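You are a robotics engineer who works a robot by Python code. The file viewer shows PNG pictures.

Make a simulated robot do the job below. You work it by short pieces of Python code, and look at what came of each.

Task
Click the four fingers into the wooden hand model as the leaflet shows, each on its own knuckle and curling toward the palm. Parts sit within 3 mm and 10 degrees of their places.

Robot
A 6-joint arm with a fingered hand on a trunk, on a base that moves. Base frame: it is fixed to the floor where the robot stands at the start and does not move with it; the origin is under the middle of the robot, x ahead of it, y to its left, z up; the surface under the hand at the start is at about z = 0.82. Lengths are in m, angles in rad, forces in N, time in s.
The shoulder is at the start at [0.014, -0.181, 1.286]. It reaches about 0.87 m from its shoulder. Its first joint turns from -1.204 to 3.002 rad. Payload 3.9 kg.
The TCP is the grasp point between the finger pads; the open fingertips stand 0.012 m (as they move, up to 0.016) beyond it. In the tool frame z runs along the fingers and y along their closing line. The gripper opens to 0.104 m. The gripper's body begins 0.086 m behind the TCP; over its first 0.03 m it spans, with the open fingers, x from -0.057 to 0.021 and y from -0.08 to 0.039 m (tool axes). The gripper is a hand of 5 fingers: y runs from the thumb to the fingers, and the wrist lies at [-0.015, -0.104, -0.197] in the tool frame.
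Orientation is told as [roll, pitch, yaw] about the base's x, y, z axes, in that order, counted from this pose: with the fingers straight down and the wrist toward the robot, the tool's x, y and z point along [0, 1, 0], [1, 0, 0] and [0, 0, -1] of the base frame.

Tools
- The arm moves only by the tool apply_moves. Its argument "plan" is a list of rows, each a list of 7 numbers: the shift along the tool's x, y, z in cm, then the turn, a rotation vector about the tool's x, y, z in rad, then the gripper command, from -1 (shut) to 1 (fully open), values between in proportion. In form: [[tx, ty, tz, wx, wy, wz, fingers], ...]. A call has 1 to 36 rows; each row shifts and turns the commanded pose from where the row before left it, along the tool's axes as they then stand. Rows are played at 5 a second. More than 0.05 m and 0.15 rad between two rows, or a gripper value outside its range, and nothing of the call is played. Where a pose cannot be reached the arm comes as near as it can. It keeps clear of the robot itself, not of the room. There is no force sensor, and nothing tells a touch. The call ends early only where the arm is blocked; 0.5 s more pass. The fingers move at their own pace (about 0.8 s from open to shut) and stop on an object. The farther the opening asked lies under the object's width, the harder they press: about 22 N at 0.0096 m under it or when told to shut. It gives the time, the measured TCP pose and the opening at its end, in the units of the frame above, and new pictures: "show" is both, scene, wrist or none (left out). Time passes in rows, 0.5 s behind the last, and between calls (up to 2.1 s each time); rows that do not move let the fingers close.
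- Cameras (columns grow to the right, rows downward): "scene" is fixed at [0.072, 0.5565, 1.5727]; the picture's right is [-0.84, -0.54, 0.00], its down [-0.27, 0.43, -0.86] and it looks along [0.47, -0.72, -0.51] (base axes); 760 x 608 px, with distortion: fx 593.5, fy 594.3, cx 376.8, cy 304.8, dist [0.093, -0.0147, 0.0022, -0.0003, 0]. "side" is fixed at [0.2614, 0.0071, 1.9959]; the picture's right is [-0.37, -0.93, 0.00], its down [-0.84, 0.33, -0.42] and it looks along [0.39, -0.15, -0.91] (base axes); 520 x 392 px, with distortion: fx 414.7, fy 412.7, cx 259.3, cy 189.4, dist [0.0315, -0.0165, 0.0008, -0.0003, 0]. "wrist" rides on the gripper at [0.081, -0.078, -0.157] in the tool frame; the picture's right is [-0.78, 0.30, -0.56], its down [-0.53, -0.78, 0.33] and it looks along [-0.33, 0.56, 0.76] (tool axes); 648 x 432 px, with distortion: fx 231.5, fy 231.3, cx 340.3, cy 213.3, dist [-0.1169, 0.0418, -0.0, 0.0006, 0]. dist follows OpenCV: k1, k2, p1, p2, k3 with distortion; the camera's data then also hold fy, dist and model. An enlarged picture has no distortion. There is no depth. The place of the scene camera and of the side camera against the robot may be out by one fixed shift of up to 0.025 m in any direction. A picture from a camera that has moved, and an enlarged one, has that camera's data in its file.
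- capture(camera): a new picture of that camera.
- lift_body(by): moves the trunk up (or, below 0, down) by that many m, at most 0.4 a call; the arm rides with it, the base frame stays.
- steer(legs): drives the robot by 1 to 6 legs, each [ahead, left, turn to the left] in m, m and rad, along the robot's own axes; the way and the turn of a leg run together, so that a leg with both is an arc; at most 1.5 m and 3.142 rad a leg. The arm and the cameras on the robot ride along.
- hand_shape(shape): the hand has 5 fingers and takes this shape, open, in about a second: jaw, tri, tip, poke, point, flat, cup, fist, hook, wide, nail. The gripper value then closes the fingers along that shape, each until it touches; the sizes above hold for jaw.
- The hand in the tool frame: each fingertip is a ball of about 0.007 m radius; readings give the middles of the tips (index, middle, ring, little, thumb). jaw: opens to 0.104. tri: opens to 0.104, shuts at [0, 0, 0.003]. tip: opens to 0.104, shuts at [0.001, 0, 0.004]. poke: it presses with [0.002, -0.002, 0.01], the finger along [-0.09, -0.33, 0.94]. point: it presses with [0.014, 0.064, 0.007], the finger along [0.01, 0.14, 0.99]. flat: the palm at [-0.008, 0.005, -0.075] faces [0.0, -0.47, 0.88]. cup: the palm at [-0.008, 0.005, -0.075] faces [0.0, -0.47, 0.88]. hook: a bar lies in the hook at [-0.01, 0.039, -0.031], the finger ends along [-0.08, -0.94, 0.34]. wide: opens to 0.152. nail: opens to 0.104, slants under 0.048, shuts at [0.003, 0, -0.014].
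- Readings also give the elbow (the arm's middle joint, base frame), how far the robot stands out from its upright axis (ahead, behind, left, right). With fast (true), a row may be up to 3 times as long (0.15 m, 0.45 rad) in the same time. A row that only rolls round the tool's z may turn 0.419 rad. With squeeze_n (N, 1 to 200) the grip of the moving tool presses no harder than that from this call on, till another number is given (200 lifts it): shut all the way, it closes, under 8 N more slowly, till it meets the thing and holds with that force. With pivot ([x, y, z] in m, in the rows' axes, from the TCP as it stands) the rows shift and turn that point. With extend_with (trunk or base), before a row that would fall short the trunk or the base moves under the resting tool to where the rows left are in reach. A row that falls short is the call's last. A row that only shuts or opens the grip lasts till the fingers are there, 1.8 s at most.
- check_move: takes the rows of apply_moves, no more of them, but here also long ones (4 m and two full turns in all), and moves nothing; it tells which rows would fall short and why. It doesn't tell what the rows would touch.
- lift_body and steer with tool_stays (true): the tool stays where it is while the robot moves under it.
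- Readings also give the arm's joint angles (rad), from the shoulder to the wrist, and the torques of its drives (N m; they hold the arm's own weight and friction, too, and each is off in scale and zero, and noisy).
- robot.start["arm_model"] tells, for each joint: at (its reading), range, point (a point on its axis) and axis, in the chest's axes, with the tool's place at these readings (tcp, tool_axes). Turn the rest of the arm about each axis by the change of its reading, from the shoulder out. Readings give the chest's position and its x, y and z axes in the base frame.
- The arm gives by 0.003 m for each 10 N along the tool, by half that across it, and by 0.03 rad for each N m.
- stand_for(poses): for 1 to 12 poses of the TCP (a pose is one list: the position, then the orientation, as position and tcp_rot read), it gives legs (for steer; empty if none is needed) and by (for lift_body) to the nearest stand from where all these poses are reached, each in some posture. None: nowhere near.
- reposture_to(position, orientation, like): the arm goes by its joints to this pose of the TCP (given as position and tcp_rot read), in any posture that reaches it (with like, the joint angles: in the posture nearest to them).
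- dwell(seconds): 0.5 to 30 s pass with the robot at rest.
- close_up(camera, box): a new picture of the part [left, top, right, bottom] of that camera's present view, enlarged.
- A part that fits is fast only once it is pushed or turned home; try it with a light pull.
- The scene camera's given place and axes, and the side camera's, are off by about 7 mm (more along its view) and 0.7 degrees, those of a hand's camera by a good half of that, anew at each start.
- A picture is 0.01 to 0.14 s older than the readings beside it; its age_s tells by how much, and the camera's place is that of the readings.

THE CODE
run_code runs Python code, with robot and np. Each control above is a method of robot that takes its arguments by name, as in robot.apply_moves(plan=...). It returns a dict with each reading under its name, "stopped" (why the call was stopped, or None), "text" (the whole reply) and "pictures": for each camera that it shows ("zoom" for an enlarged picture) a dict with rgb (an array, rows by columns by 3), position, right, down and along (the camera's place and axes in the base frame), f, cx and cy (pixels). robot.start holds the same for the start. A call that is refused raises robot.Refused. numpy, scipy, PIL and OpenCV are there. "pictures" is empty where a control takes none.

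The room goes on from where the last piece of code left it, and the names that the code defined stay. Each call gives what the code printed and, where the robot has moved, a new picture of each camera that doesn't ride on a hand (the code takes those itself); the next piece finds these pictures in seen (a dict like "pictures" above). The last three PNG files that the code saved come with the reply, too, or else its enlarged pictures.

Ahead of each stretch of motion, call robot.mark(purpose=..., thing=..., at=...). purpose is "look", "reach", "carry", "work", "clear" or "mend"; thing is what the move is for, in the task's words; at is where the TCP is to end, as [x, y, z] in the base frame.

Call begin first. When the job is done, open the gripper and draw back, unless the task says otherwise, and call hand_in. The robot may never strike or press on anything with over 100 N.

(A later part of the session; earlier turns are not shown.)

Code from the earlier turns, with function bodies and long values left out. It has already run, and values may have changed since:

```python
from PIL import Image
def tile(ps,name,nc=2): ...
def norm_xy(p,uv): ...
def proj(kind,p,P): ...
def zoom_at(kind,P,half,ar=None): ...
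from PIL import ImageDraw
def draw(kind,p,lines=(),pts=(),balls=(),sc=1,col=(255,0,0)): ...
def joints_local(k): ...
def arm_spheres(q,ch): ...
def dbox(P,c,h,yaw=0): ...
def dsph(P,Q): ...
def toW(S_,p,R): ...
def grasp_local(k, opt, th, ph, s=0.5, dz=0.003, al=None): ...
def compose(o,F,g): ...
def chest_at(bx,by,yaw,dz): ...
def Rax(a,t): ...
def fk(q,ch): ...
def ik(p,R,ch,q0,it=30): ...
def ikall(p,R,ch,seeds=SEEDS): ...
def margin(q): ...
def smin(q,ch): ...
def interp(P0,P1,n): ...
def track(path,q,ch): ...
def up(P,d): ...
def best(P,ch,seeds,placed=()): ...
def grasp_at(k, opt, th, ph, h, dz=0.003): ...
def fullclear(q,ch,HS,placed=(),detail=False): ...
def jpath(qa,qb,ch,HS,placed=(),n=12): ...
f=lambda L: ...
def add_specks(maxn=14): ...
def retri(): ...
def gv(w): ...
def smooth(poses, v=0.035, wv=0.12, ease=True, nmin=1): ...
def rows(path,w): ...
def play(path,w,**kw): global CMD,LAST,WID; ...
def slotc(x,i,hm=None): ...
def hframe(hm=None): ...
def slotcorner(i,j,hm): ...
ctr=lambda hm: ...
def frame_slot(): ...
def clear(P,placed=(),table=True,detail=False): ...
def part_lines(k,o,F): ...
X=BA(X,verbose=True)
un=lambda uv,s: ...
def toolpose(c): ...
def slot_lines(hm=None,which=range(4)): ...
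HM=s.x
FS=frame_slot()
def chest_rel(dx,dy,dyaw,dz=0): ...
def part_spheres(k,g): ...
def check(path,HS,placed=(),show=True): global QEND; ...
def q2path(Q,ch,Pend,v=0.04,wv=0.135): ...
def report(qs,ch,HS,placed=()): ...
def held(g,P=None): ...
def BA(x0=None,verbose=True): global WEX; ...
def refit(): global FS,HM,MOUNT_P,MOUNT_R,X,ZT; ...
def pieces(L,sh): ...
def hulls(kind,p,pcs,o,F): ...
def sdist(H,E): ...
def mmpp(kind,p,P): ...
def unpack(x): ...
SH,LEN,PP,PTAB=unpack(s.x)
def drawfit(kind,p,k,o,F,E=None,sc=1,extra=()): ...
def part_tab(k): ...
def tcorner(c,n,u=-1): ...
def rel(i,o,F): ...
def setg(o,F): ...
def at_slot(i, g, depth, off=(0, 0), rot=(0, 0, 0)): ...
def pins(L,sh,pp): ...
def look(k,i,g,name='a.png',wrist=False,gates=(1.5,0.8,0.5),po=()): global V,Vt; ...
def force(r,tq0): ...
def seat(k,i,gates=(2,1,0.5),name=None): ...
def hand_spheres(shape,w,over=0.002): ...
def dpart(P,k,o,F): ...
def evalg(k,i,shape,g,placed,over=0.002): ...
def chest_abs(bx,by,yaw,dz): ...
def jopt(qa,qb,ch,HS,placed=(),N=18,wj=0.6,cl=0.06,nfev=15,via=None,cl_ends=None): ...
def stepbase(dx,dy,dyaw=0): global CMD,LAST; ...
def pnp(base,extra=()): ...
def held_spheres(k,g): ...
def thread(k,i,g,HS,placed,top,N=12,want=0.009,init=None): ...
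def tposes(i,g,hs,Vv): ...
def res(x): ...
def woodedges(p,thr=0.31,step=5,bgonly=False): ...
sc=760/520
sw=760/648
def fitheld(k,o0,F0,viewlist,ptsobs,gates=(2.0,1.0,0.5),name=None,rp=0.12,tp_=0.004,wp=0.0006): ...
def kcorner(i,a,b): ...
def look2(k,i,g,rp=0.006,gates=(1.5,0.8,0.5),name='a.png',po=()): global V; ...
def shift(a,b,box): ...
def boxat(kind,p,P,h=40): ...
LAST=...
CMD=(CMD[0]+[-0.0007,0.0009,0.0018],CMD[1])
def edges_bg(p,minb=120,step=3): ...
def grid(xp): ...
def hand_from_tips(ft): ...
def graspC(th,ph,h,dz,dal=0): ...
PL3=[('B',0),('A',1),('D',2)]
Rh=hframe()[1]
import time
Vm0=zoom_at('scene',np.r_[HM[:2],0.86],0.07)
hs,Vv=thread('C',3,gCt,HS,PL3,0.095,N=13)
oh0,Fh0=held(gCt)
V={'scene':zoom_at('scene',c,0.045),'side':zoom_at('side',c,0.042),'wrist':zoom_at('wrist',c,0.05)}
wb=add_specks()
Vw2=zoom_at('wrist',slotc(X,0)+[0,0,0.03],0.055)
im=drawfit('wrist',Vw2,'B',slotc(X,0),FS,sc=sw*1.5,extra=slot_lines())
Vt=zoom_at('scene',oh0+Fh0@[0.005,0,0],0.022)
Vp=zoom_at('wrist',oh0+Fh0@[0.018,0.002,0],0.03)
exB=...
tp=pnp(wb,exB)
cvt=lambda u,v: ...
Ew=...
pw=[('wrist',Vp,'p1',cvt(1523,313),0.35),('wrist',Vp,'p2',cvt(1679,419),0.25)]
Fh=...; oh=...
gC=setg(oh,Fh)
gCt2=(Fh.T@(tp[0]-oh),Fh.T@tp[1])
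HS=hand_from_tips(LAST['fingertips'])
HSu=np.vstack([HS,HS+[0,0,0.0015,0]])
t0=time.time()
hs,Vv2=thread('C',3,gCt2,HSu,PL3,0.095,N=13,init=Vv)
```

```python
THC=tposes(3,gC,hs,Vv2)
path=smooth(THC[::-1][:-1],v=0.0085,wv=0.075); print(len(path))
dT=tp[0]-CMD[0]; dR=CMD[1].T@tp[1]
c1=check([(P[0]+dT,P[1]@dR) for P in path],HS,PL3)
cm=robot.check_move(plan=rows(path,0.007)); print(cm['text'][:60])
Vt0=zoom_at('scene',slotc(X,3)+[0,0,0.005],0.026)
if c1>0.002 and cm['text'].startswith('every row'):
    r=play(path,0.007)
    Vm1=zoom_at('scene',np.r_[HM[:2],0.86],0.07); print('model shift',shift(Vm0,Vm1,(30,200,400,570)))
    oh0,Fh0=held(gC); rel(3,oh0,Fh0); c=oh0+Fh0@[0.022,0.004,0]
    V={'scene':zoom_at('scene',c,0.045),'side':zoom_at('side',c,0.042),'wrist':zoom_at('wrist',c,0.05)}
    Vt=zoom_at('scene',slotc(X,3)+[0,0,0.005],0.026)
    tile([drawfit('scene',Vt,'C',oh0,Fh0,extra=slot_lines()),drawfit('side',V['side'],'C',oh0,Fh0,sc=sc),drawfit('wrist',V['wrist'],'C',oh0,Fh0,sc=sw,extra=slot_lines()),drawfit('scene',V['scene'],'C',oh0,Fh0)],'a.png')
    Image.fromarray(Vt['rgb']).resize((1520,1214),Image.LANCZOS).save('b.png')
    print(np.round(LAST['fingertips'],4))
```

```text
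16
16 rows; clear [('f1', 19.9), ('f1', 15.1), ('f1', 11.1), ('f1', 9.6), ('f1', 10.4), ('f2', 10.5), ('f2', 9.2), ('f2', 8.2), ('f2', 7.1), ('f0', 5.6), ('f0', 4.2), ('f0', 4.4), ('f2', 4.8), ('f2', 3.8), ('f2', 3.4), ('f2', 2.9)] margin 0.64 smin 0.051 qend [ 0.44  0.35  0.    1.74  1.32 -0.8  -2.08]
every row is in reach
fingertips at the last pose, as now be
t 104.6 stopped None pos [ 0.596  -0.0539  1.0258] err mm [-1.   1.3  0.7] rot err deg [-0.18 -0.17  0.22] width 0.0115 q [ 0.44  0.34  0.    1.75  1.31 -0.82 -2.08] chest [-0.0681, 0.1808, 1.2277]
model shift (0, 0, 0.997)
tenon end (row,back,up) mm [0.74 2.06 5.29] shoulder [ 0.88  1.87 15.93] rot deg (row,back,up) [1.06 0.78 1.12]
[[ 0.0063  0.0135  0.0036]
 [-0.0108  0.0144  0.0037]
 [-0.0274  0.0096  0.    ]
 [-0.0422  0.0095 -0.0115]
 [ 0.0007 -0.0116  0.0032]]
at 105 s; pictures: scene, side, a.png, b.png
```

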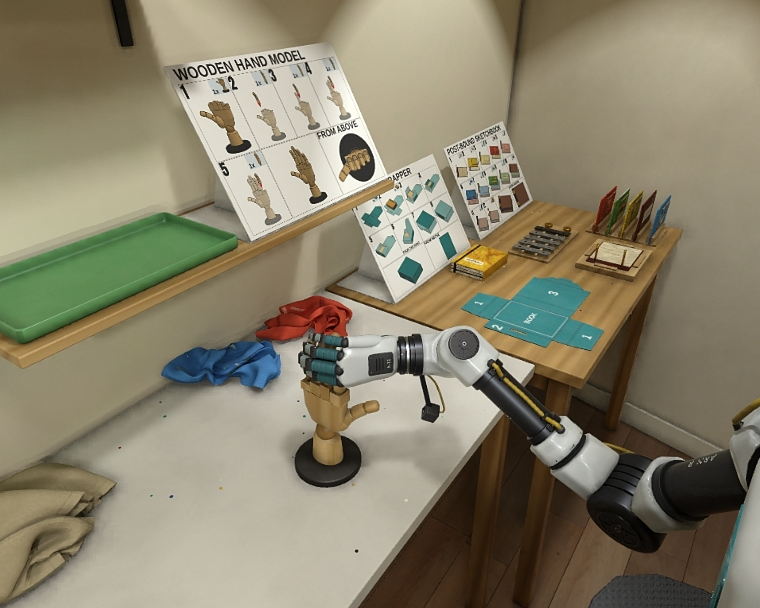

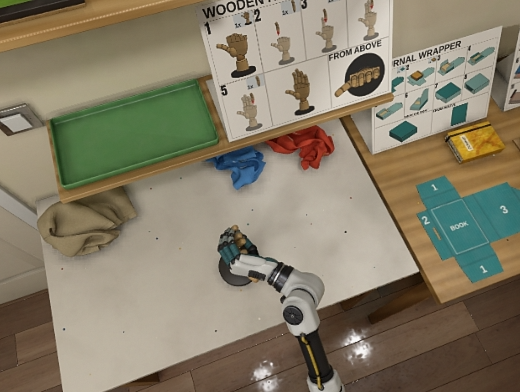

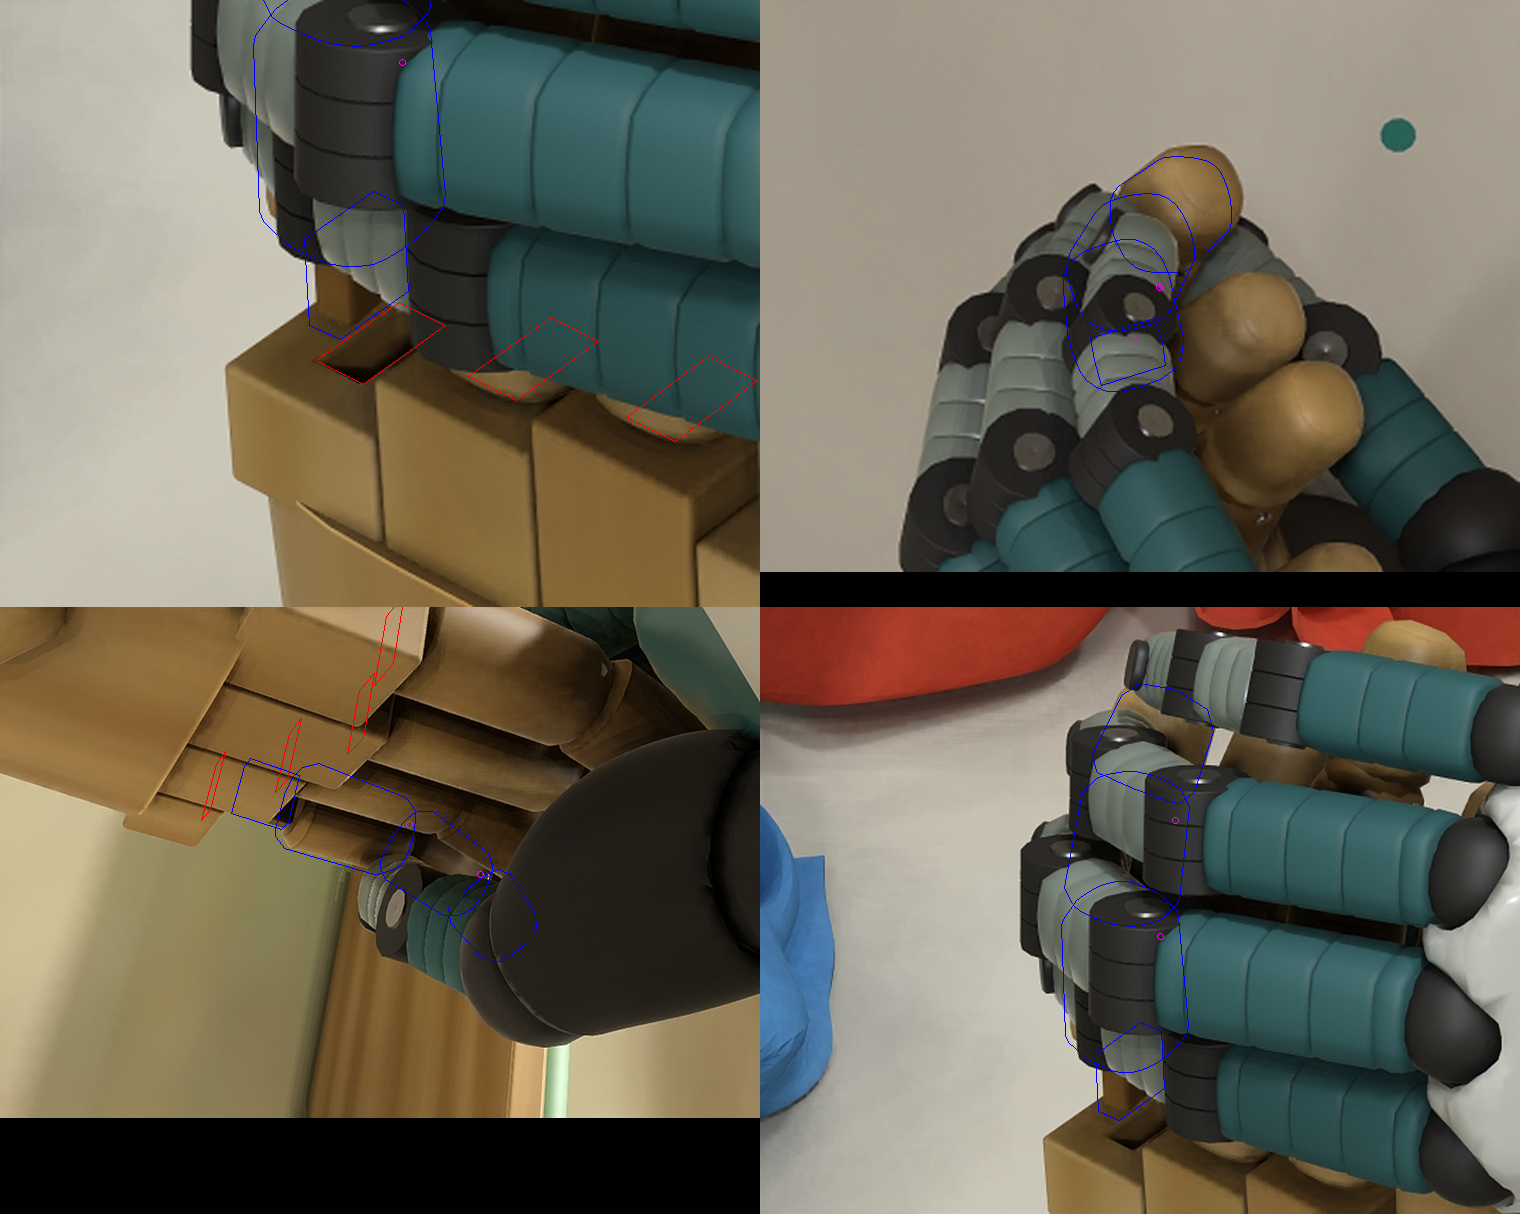

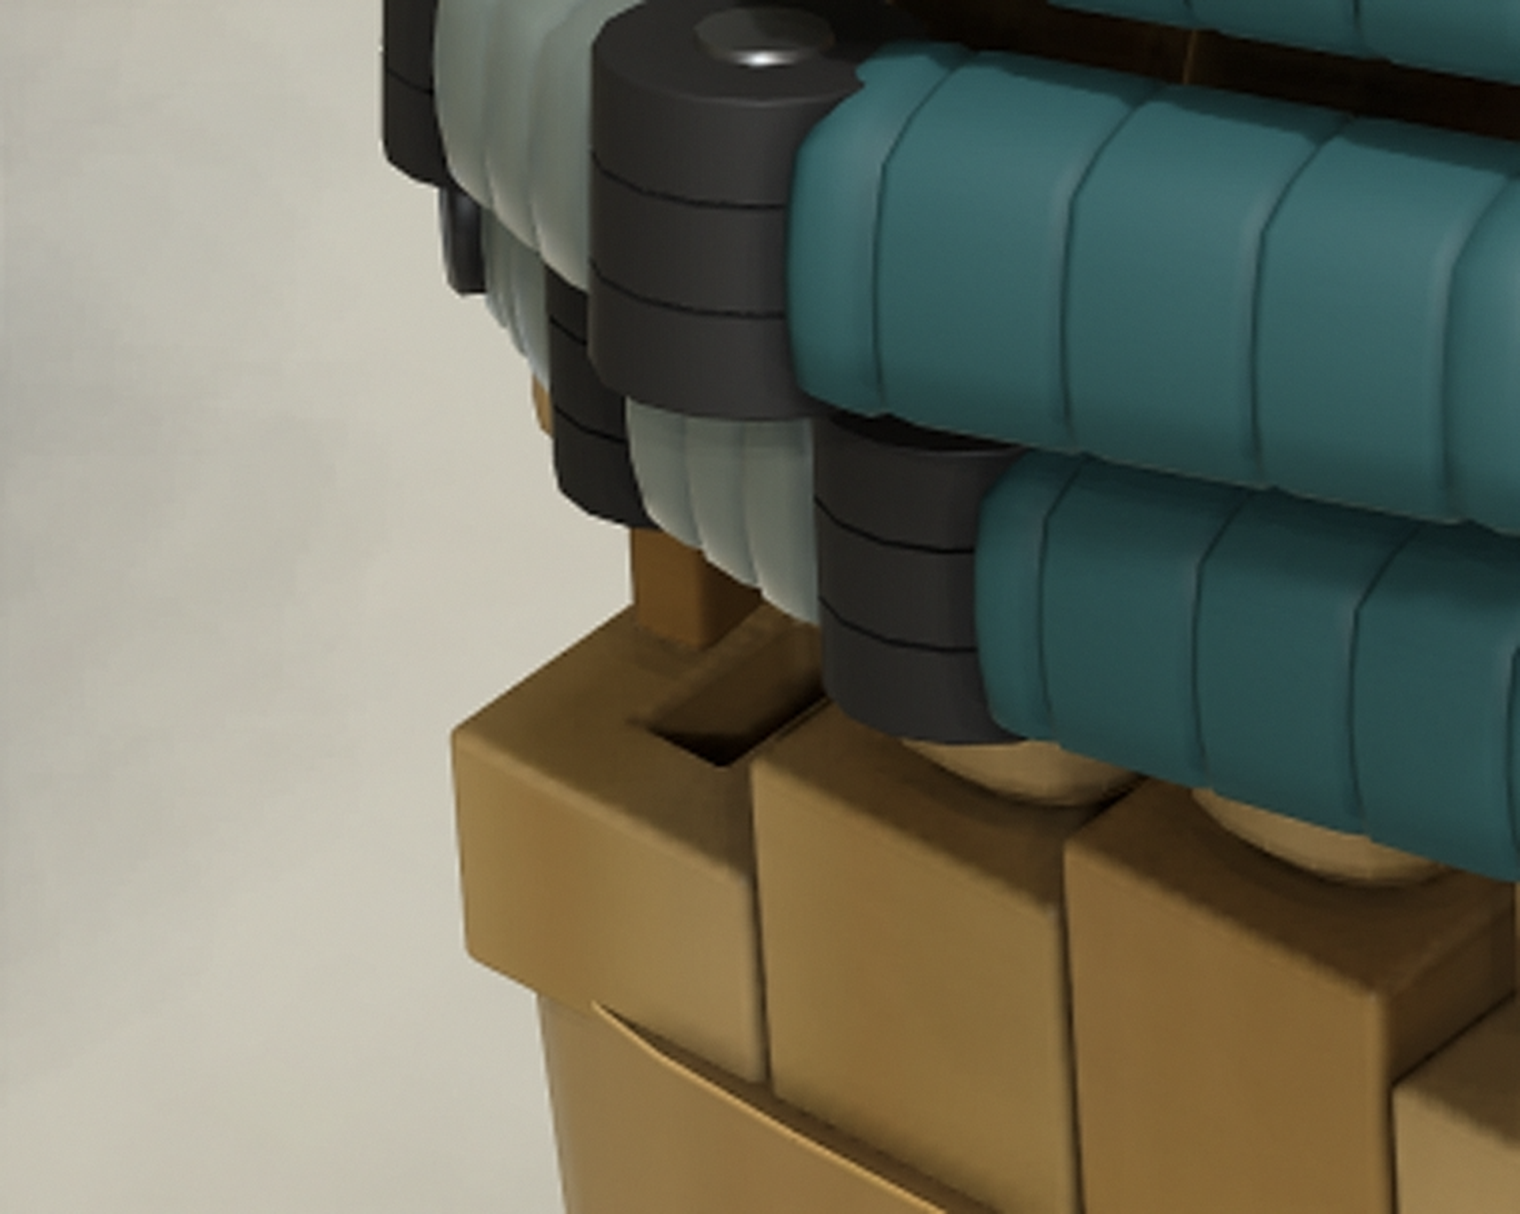

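```python
wb=add_specks()
Vw=zoom_at('wrist',slotc(X,3)+[0,-0.005,0.015],0.032)
L=[[kcorner(i,-1,-1),kcorner(i,1,-1)] for i in range(4)]
im=draw('wrist',Vw,L,sc=2.2)
Image.fromarray(im).save('a.png')
Image.fromarray(np.clip(Vw['rgb'].astype(float)*1.5,0,255).astype(np.uint8)).resize((1296,864),Image.LANCZOS).save('b.png')
print([[np.round(proj('wrist',Vw,p_)[0]*2+0.5,0).tolist() for p_ in l] for l in L])
Vz=zoom_at('scene',slotc(X,3)+[0,0.002,0.006],0.013); Image.fromarray(Vz['rgb']).save('c.png')
print([np.round(proj('scene',Vz,oh0+Fh0@tcorner(*a))[0],0) for a in ((-1,-1),(-1,1),(1,-1))])
```

```text
4 [('w3', [3.0, -1.6]), ('y3', [3.0, -1.6]), ('b3', [3.0, -2.0]), ('g4', [3.0, -2.2])]
[[[999.0, 30.0], [835.0, 201.0]], [[910.0, 229.0], [776.0, 357.0]], [[703.0, 336.0], [602.0, 442.0]], [[494.0, 411.0], [420.0, 502.0]]]
[array([349., 332.]), array([318., 317.]), array([417., 283.])]
at 105 s; pictures: a.png, b.png, c.png
```

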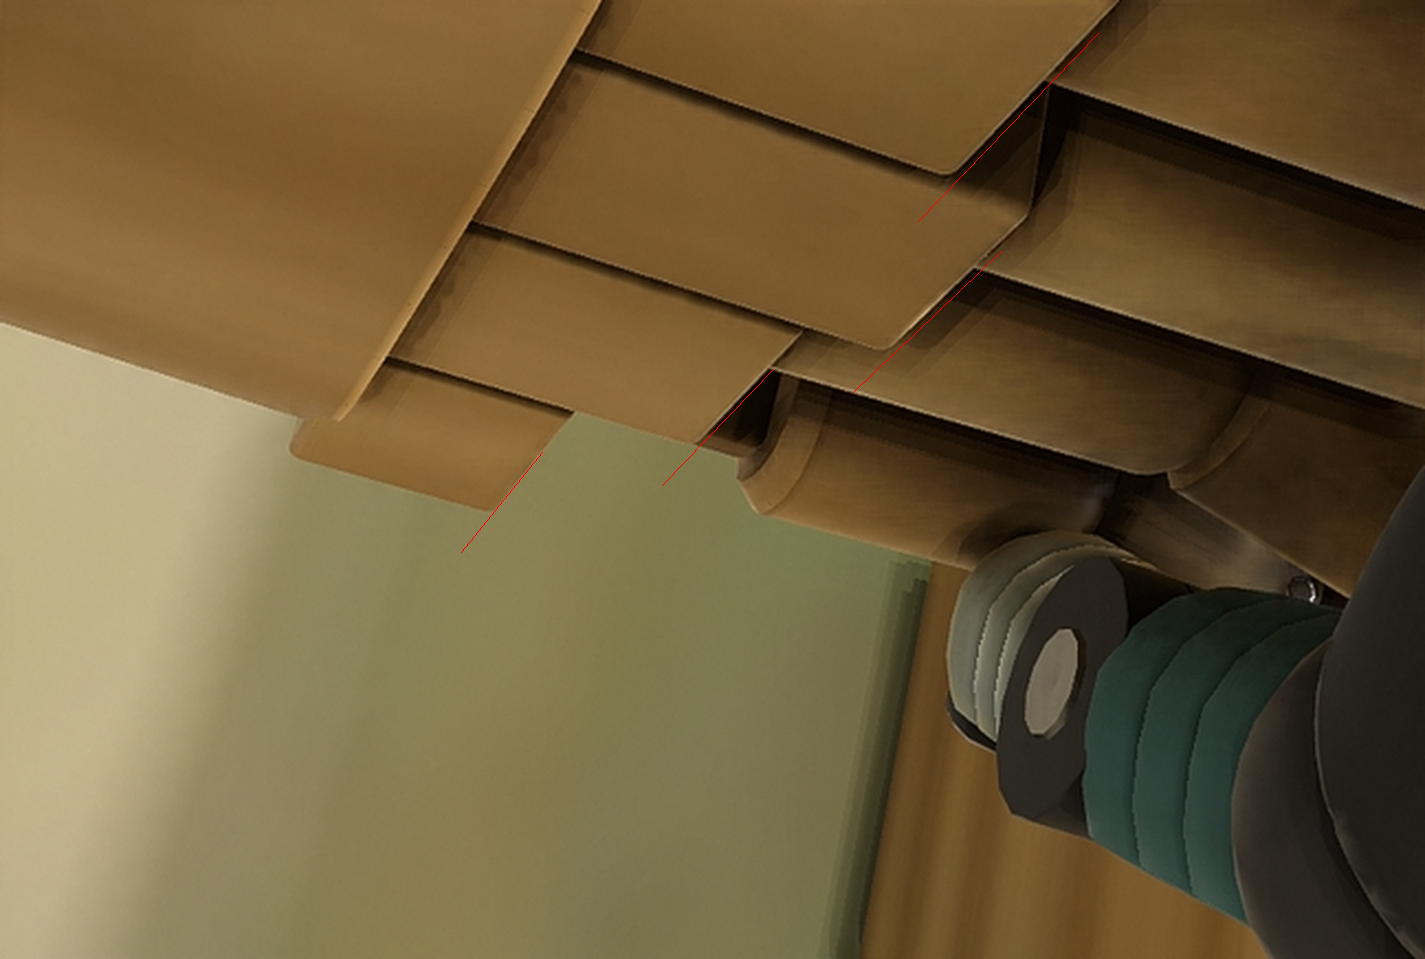

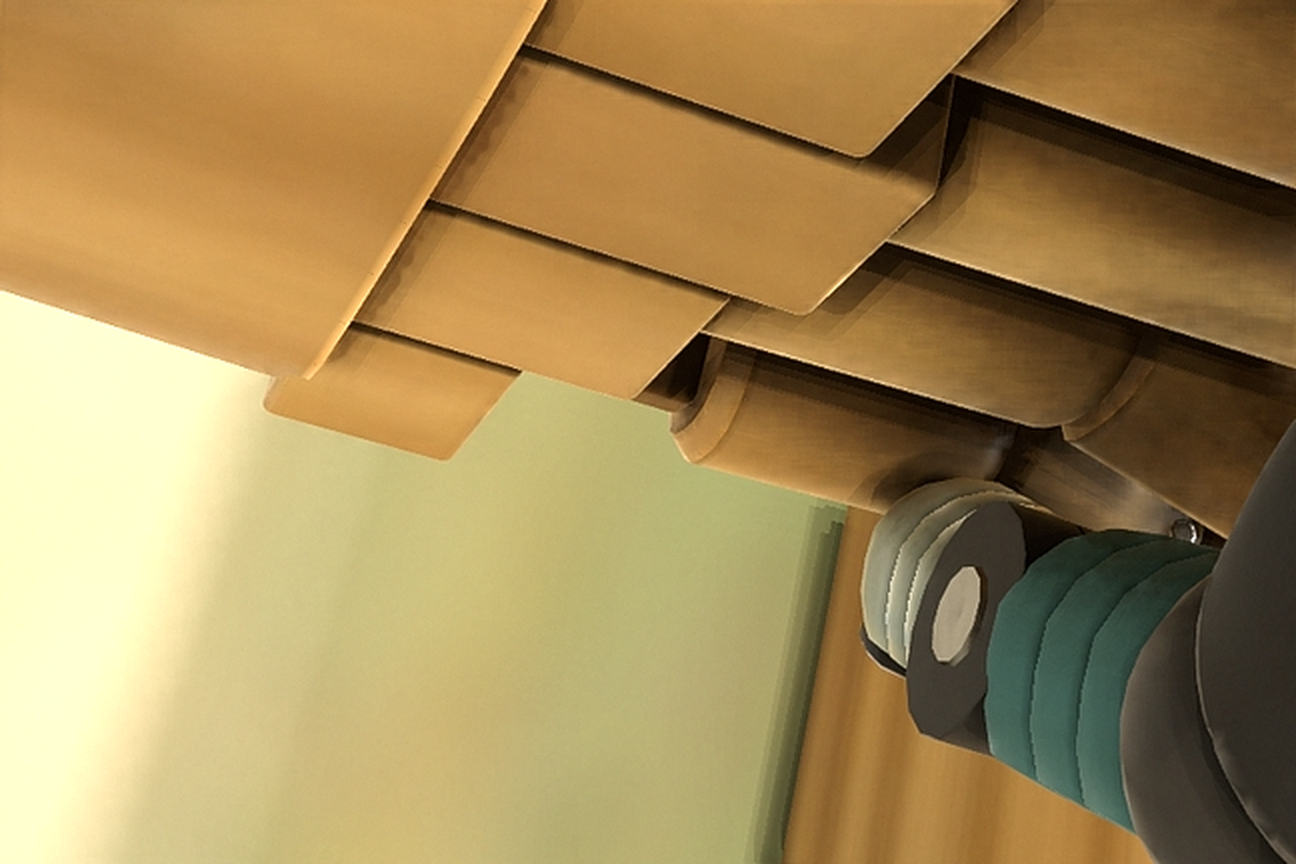

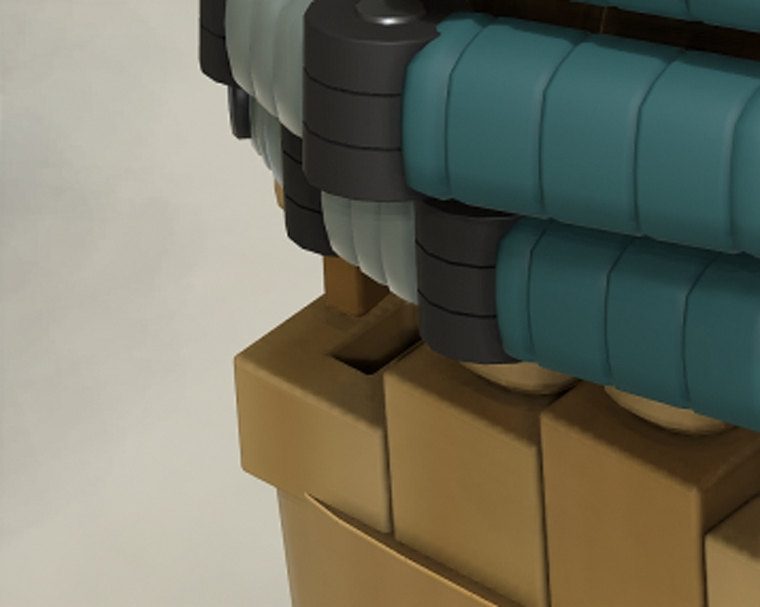

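```python
h2=lambda u,v:np.array([(u+0.5)/2-0.5,(v+0.5)/2-0.5])
ex=[(Vw,kcorner(0,1,-1),h2(864,160),1.2e-3),(Vw,kcorner(1,-1,-1),h2(937,194),1.2e-3),(Vw,kcorner(1,1,-1),h2(809,318),1.2e-3),(Vw,kcorner(2,1,-1),h2(638,400),1.2e-3),(Vw,kcorner(3,1,-1),h2(448,462),1.2e-3)]
tp=pnp(wb,ex)
print([np.round(proj('wrist',Vw,e[1])[0]-e[2],1) for e in ex])
Ew=np.array([h2(*a) for a in [(700,465),(730,473),(760,481),(790,489),(820,497),(870,510),(677,440),(688,457),(671,420),(642,402),(655,406),(665,409)]])
Es=np.array([h2(*a) for a in [(632,540),(633,570),(635,600),(533,385),(536,415),(720,632),(745,612)]])
po=[('scene',Vt,(-1,-1),h2(698,649),0.2),('scene',Vt,(-1,1),h2(637,620),0.35),('wrist',Vw,'p2',h2(1185,531),0.3)]
for rp in (0.008,0.03):
    oh,Fh=fitheld('C',oh0,Fh0,[('scene',Vt,Es),('wrist',Vw,Ew),('side',V['side'],edges_bg(V['side']))],po,gates=(3,1.5,0.8),name='a.png',rp=rp,wp=0.0003); rel(3,oh,Fh)
gCt3=(Fh.T@(tp[0]-oh),Fh.T@tp[1]); print(np.round(gCt3[0],4),np.round(gCt3[1],3))
HS=hand_from_tips(LAST['fingertips'])
for d in (-0.001,0.005,0.0101,0.012):
    dd=clear(toW(HS,*at_slot(3,gCt3,d)),PL3,detail=True); print(d,{k:round(float(v)*1000,1) for k,v in dd.items()})
```

```text
extra [-0.1528 -2.6793 -1.2507  1.4102  1.0931 -3.0091] tool-CMD mm [ 0.62 -1.77 -1.38] [-0.15 -0.13  0.06]
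[array([1.2, 0.1]), array([ 1.4, -3.2]), array([-2.1, -0. ]), array([-3.8,  2.2]), array([0.3, 2.3])]
fit dx [ 0.8  -2.17  0.27] rot [-0.11  0.25  0.21] wrist off [ 0.04  0.   -0.06] sd [0.2  0.2  0.25] [0.24 0.24 0.5 ] n [7, 12, 37]
tenon end (row,back,up) mm [ 1.65 -0.07  5.56] shoulder [ 1.84 -0.24 16.2 ] rot deg (row,back,up) [0.94 1.03 1.32]
fit dx [ 0.86 -2.18  0.25] rot [-0.14 -0.12  1.68] wrist off [ 0.03  0.01 -0.06] sd [0.24 0.22 0.26] [0.27 0.53 1.68] n [7, 12, 37]
tenon end (row,back,up) mm [ 1.77 -0.08  5.53] shoulder [ 1.9  -0.25 16.18] rot deg (row,back,up) [0.92 0.67 2.79]
[ 0.0248  0.0025 -0.008 ] [[-0.976  0.175 -0.129]
 [-0.172 -0.984 -0.034]
 [-0.133 -0.011  0.991]]
-0.001 {'table': 102.3, 'shelf': 171.8, 'knuck': 15.4, 'stand': 86.1, 'thumb': 29.6, 'f0': 8.8, 'f1': 7.9, 'f2': 1.4}
0.005 {'table': 96.3, 'shelf': 174.8, 'knuck': 10.7, 'stand': 80.3, 'thumb': 23.8, 'f0': 7.6, 'f1': 4.7, 'f2': -0.3}
0.0101 {'table': 91.2, 'shelf': 177.5, 'knuck': 6.8, 'stand': 75.3, 'thumb': 19.0, 'f0': 6.3, 'f1': 2.1, 'f2': -2.1}
0.012 {'table': 89.3, 'shelf': 178.5, 'knuck': 4.9, 'stand': 73.5, 'thumb': 17.3, 'f0': 6.0, 'f1': 1.4, 'f2': -2.5}
at 105 s; pictures: a.png
```

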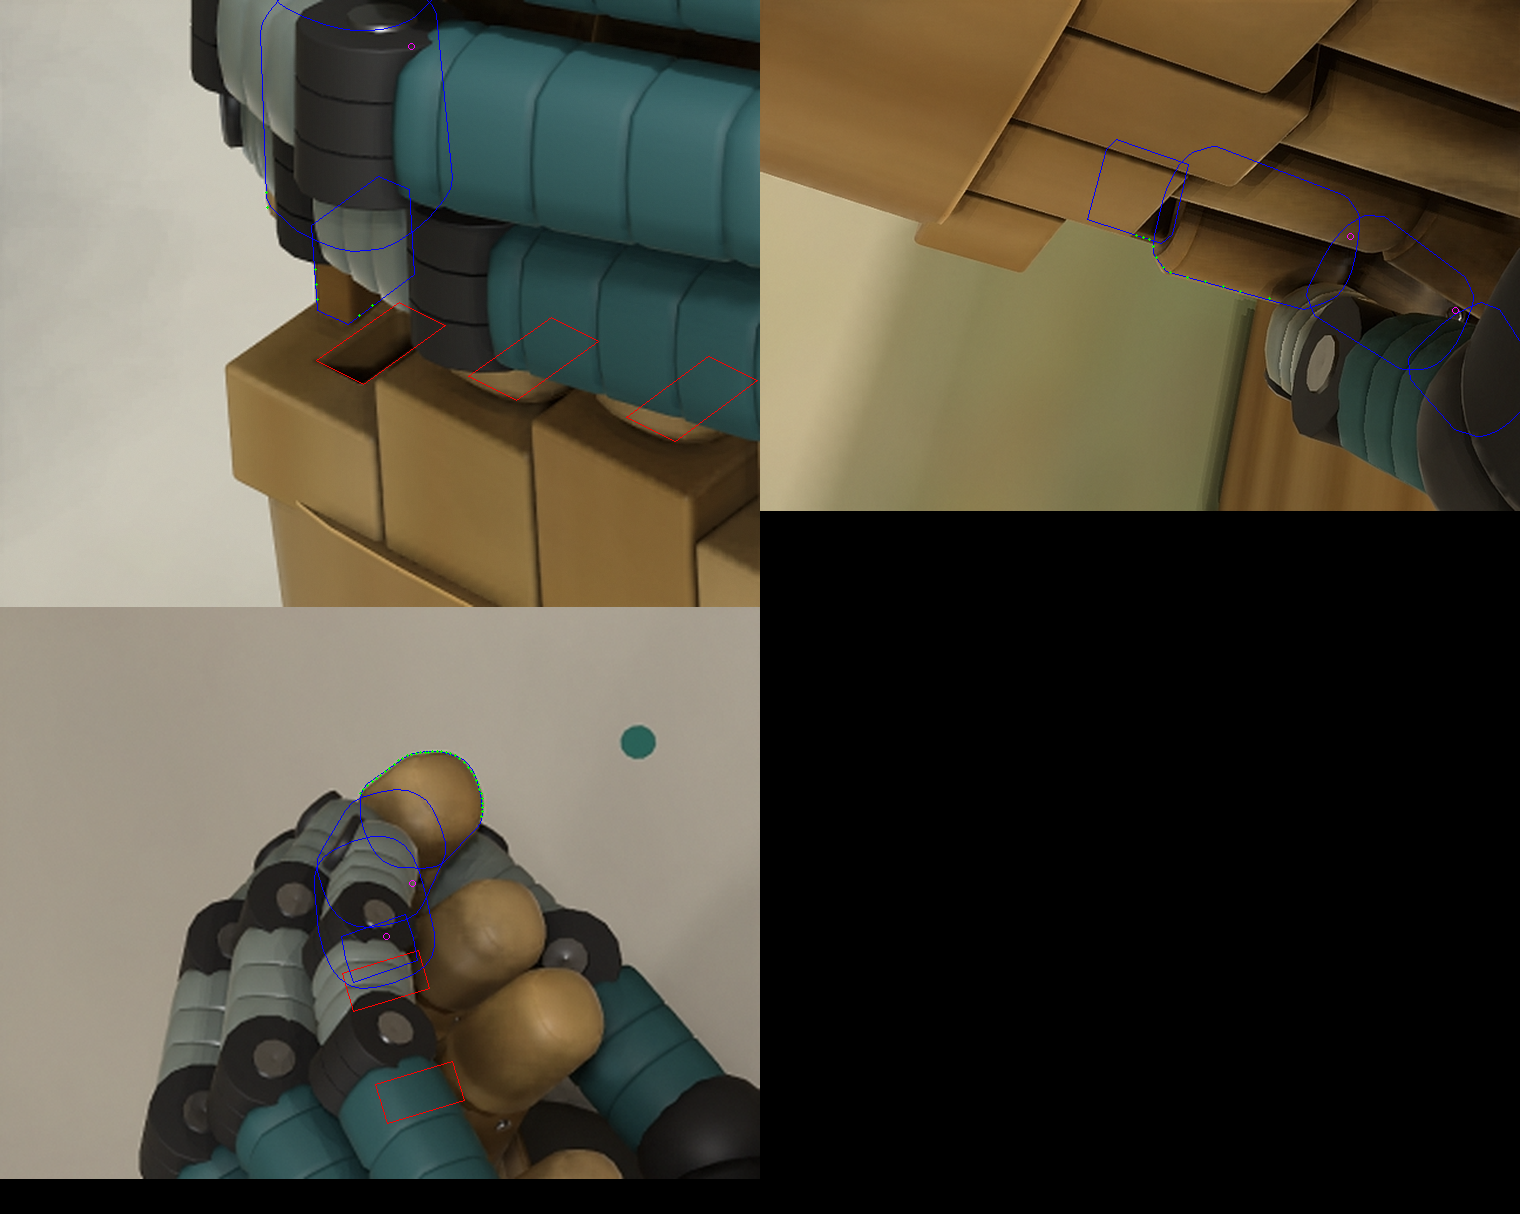

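```python
print('p2 in wrist cam, top vs now',norm_xy(Vp,np.array(cvt(1679,419)))[0],norm_xy(Vw,h2(1185,531))[0])
def camdir(p,uv):
    n=norm_xy(p,uv)[0]; return n
lt=tp[0]+tp[1]@np.array(LAST['fingertips'][3])
za=zoom_at('scene',lt,0.03); zb=zoom_at('side',lt,0.035)
def ov(kind,p,s):
    im=Image.fromarray(drawfit(kind,p,'D',slotc(X,2)+[0,0,0.0005],FS,sc=s)); d=ImageDraw.Draw(im)
    sel=HS[(HS[:,0]<-0.04)&(HS[:,2]>-0.05)]
    for w_ in toW(sel,*tp)[::2]:
        u,v=(proj(kind,p,w_[:3])[0]+0.5)*s-0.5; rr=w_[3]*1000/mmpp(kind,p,w_[:3])*s
        d.ellipse([u-rr,v-rr,u+rr,v+rr],outline=(255,0,0))
    return np.array(im)
tile([ov('scene',za,1),ov('side',zb,sc),za['rgb'],np.array(Image.fromarray(zb['rgb']).resize((760,573),Image.LANCZOS))],'a.png')
```

```text
p2 in wrist cam, top vs now [0.0635 0.212 ] [0.0614 0.2171]
at 105 s; pictures: a.png
```

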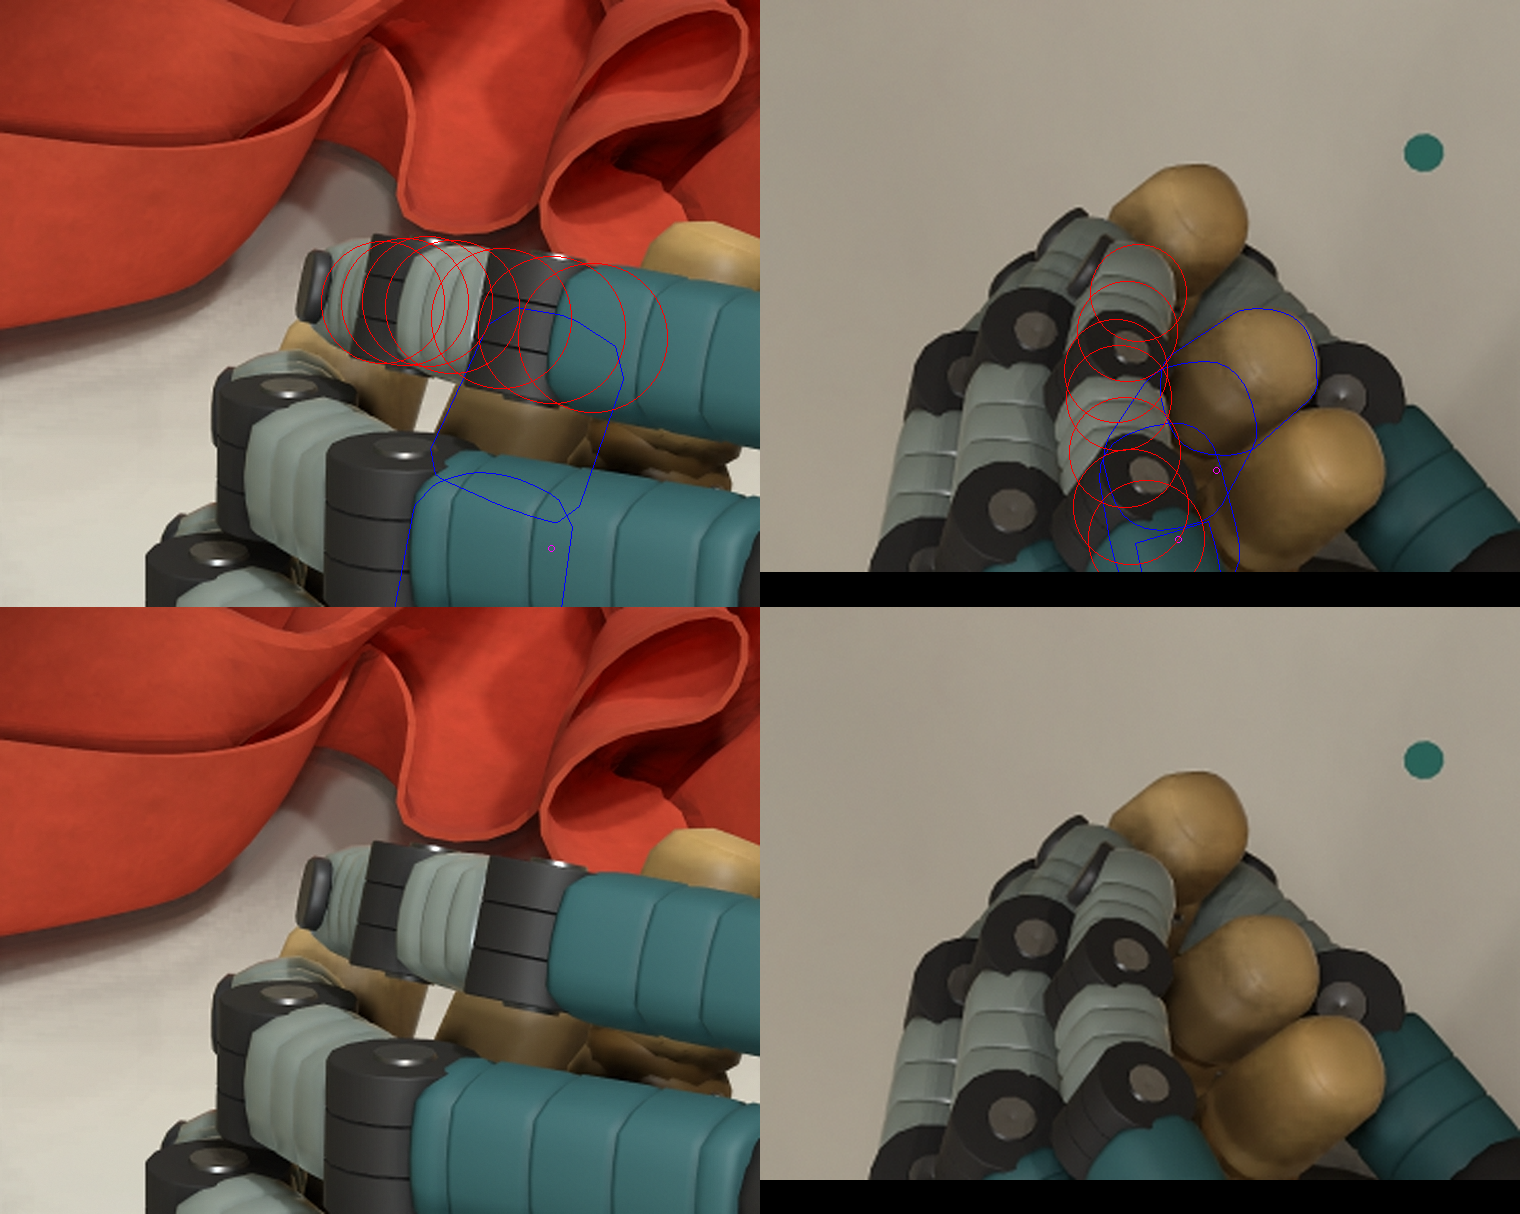

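```python
oh,Fh=fitheld('C',oh0,Fh0,[('scene',Vt,Es),('wrist',Vw,Ew),('side',V['side'],edges_bg(V['side']))],po,gates=(3,1.5,0.8),rp=0.015,wp=0.0003); rel(3,oh,Fh)
gC=setg(oh,Fh); gCt3=(Fh.T@(tp[0]-oh),Fh.T@tp[1])
for rot in ((0,0,0),(-1,0.7,0),(-1,0.7,1),(-1,0.7,-1)):
    print(rot,[{k:round(float(v)*1000,1) for k,v in clear(toW(HS,*at_slot(3,gCt3,d,(0,0),rot)),PL3,detail=True).items() if k[0] in 'fk'} for d in (0.005,0.0101)])
RC=(-1,0.7,0.3)
path=[at_slot(3,gC,-0.003,(0.0006,0),(0,0.8,1)),at_slot(3,gC,-0.001,(0,0),RC)]
r=play(path,0.007)
oh0,Fh0=held(gC); rel(3,oh0,Fh0); c=oh0+Fh0@[0.022,0.004,0]
Vt=zoom_at('scene',slotc(X,3)+[0,0,0.005],0.026); V['side']=zoom_at('side',c,0.042)
print('model shift',shift(Vt0,Vt,(200,380,520,600)))
tile([drawfit('scene',Vt,'C',oh0,Fh0,extra=slot_lines()),drawfit('side',V['side'],'C',oh0,Fh0,sc=sc)],'a.png')
Image.fromarray(Vt['rgb'][200:450,200:500]).resize((1200,1000),Image.LANCZOS).save('b.png')
print([np.round((proj('scene',Vt,oh0+Fh0@tcorner(*a))[0]-200)*4+1.5,0) for a in ((-1,-1),(-1,1),(1,-1))])
```

```text
fit dx [ 0.8  -2.17  0.27] rot [-0.11  0.18  0.59] wrist off [ 0.04  0.   -0.06] sd [0.22 0.22 0.26] [0.26 0.34 0.98] n [7, 12, 37]
tenon end (row,back,up) mm [ 1.66 -0.07  5.56] shoulder [ 1.84 -0.24 16.2 ] rot deg (row,back,up) [0.93 0.96 1.7 ]
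(0, 0, 0) [{'knuck': 10.6, 'f0': 7.1, 'f1': 4.0, 'f2': -0.6}, {'knuck': 6.5, 'f0': 5.9, 'f1': 1.3, 'f2': -2.5}]
(-1, 0.7, 0) [{'knuck': 11.0, 'f0': 7.1, 'f1': 5.7, 'f2': 0.9}, {'knuck': 6.6, 'f0': 5.7, 'f1': 3.1, 'f2': -0.8}]
(-1, 0.7, 1) [{'knuck': 10.7, 'f0': 6.6, 'f1': 5.1, 'f2': 0.7}, {'knuck': 6.5, 'f0': 5.2, 'f1': 2.5, 'f2': -1.0}]
(-1, 0.7, -1) [{'knuck': 10.9, 'f0': 7.7, 'f1': 6.2, 'f2': 1.1}, {'knuck': 6.6, 'f0': 6.4, 'f1': 3.7, 'f2': -0.6}]
t 105.2 stopped None pos [ 0.5949 -0.0524  1.0207] err mm [-0.4  1.1  0.2] rot err deg [-0.01 -0.1  -0.13] width 0.0115 q [ 0.42  0.31  0.    1.77  1.23 -0.81 -2.07] chest [-0.0682, 0.181, 1.2277]
tenon end (row,back,up) mm [ 0. -0.  1.] shoulder [ 0.13  0.19 11.64] rot deg (row,back,up) [-1.   0.7  0.3]
model shift (0, 7, 0.792)
[array([647., 673.]), array([527., 614.]), array([923., 469.])]
at 105 s; pictures: scene, side, a.png, b.png
```

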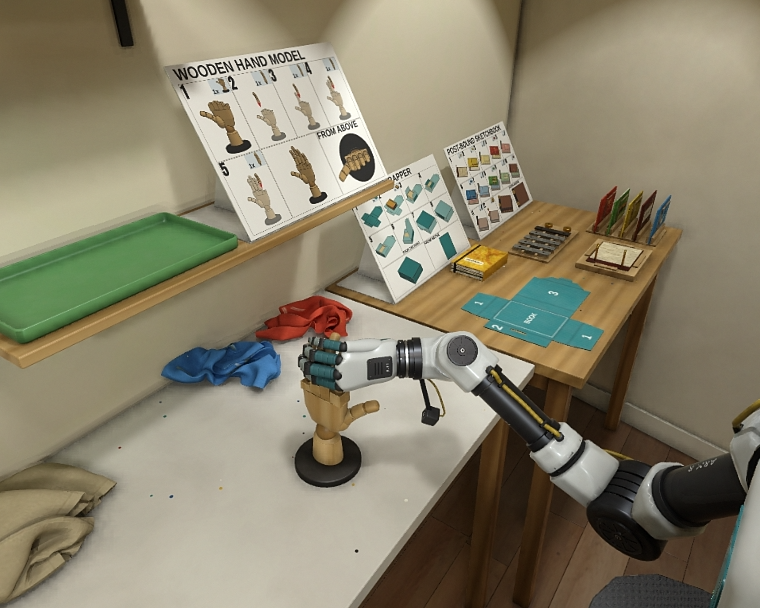

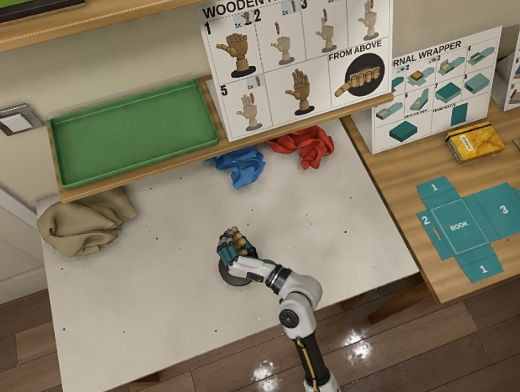

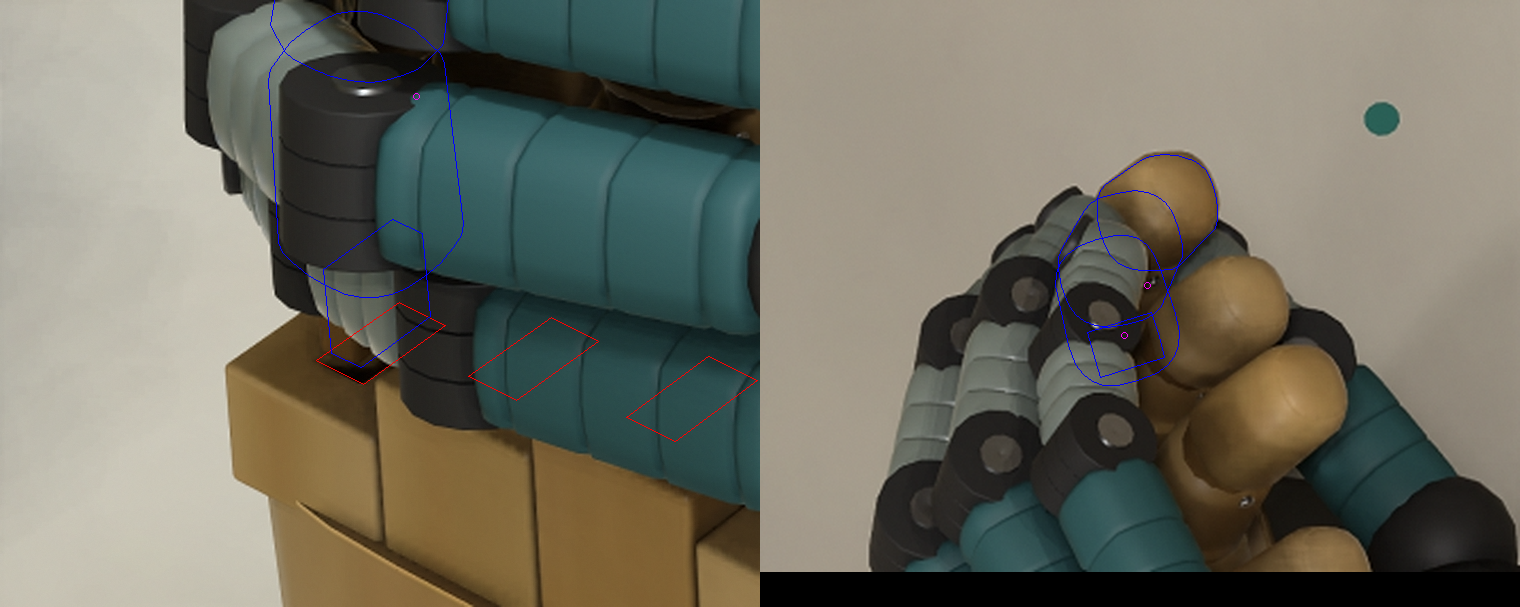

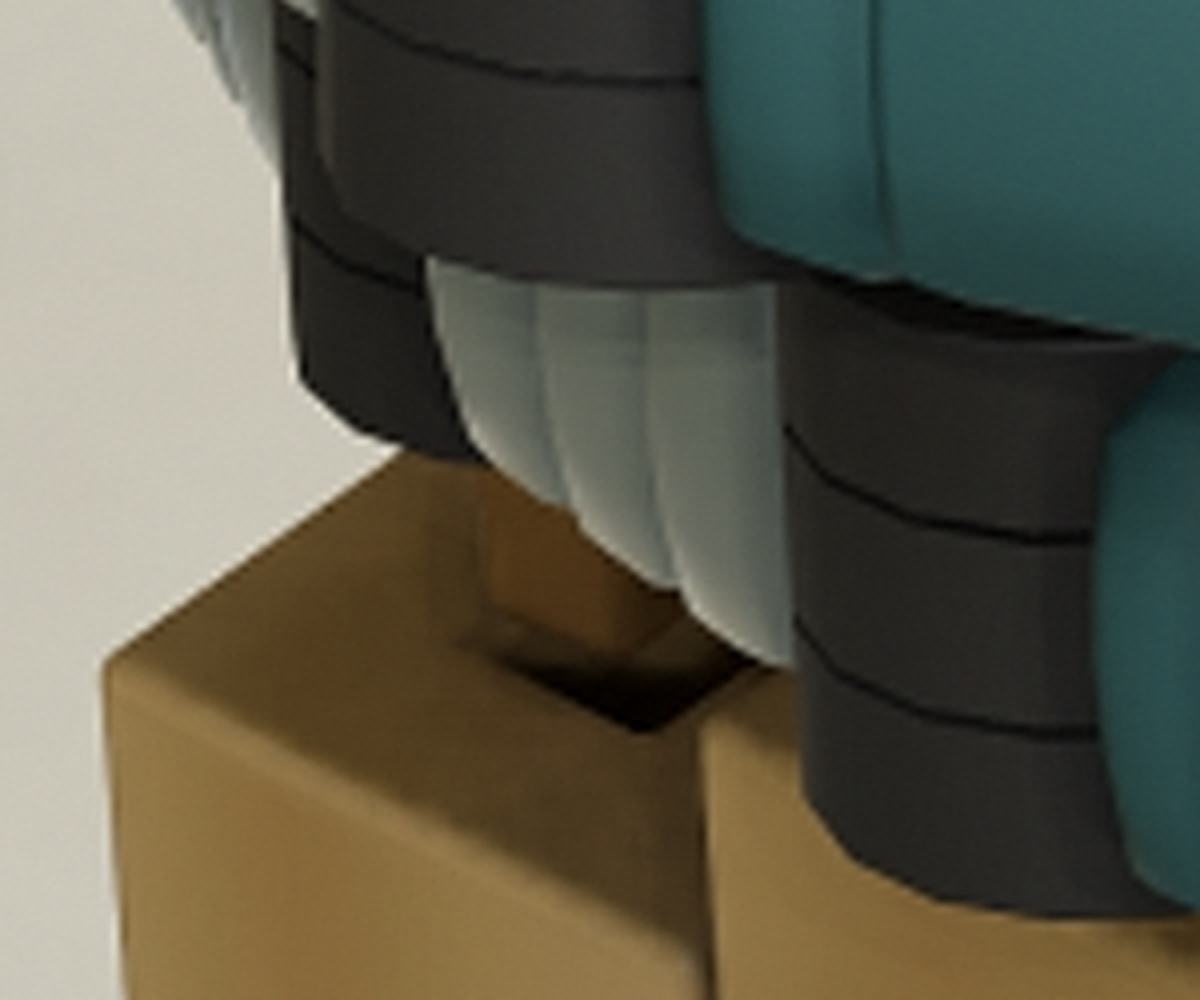

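```python
h4=lambda u,v:np.array([(u-1.5)/4+200,(v-1.5)/4+200])
wb=add_specks()
Vw=zoom_at('wrist',slotc(X,3)+[0,-0.005,0.015],0.032)
Image.fromarray(np.clip(Vw['rgb'].astype(float)*1.5,0,255).astype(np.uint8)).resize((1296,864),Image.LANCZOS).save('b.png')
Es=np.array([h4(*a) for a in [(481,500),(484,550),(520,622),(560,638),(650,635),(675,617)]])
po=[('scene',Vt,(-1,-1),h4(617,658),0.2),('scene',Vt,(-1,1),h4(487,604),0.25)]
oh,Fh=fitheld('C',oh0,Fh0,[('scene',Vt,Es),('side',V['side'],edges_bg(V['side']))],po,gates=(2,1.5,0.8),name='a.png',rp=0.008,tp_=0.001); rel(3,oh,Fh)
Vm1=zoom_at('scene',np.r_[HM[:2],0.86],0.07); print('model shift',shift(Vm0,Vm1,(30,200,400,570)),shift(Vt0,Vt,(200,440,390,600)))
```

```text
4 [('w3', [1.5, -0.1]), ('y3', [1.4, -0.1]), ('b3', [1.3, -0.2]), ('g4', [1.3, -0.2])]
fit dx [ 0.95 -0.01 -0.03] rot [ 0.4  -0.28  0.  ] wrist off [ 0.  0. -0.] sd [0.39 0.42 0.48] [0.44 0.32 0.45] n [6, 35]
tenon end (row,back,up) mm [0.99 0.14 0.97] shoulder [ 1.07  0.24 11.62] rot deg (row,back,up) [-0.58  0.45  0.3 ]
model shift (0, 0, 0.998) (0, 1, 0.976)
at 105 s; pictures: b.png, a.png
```

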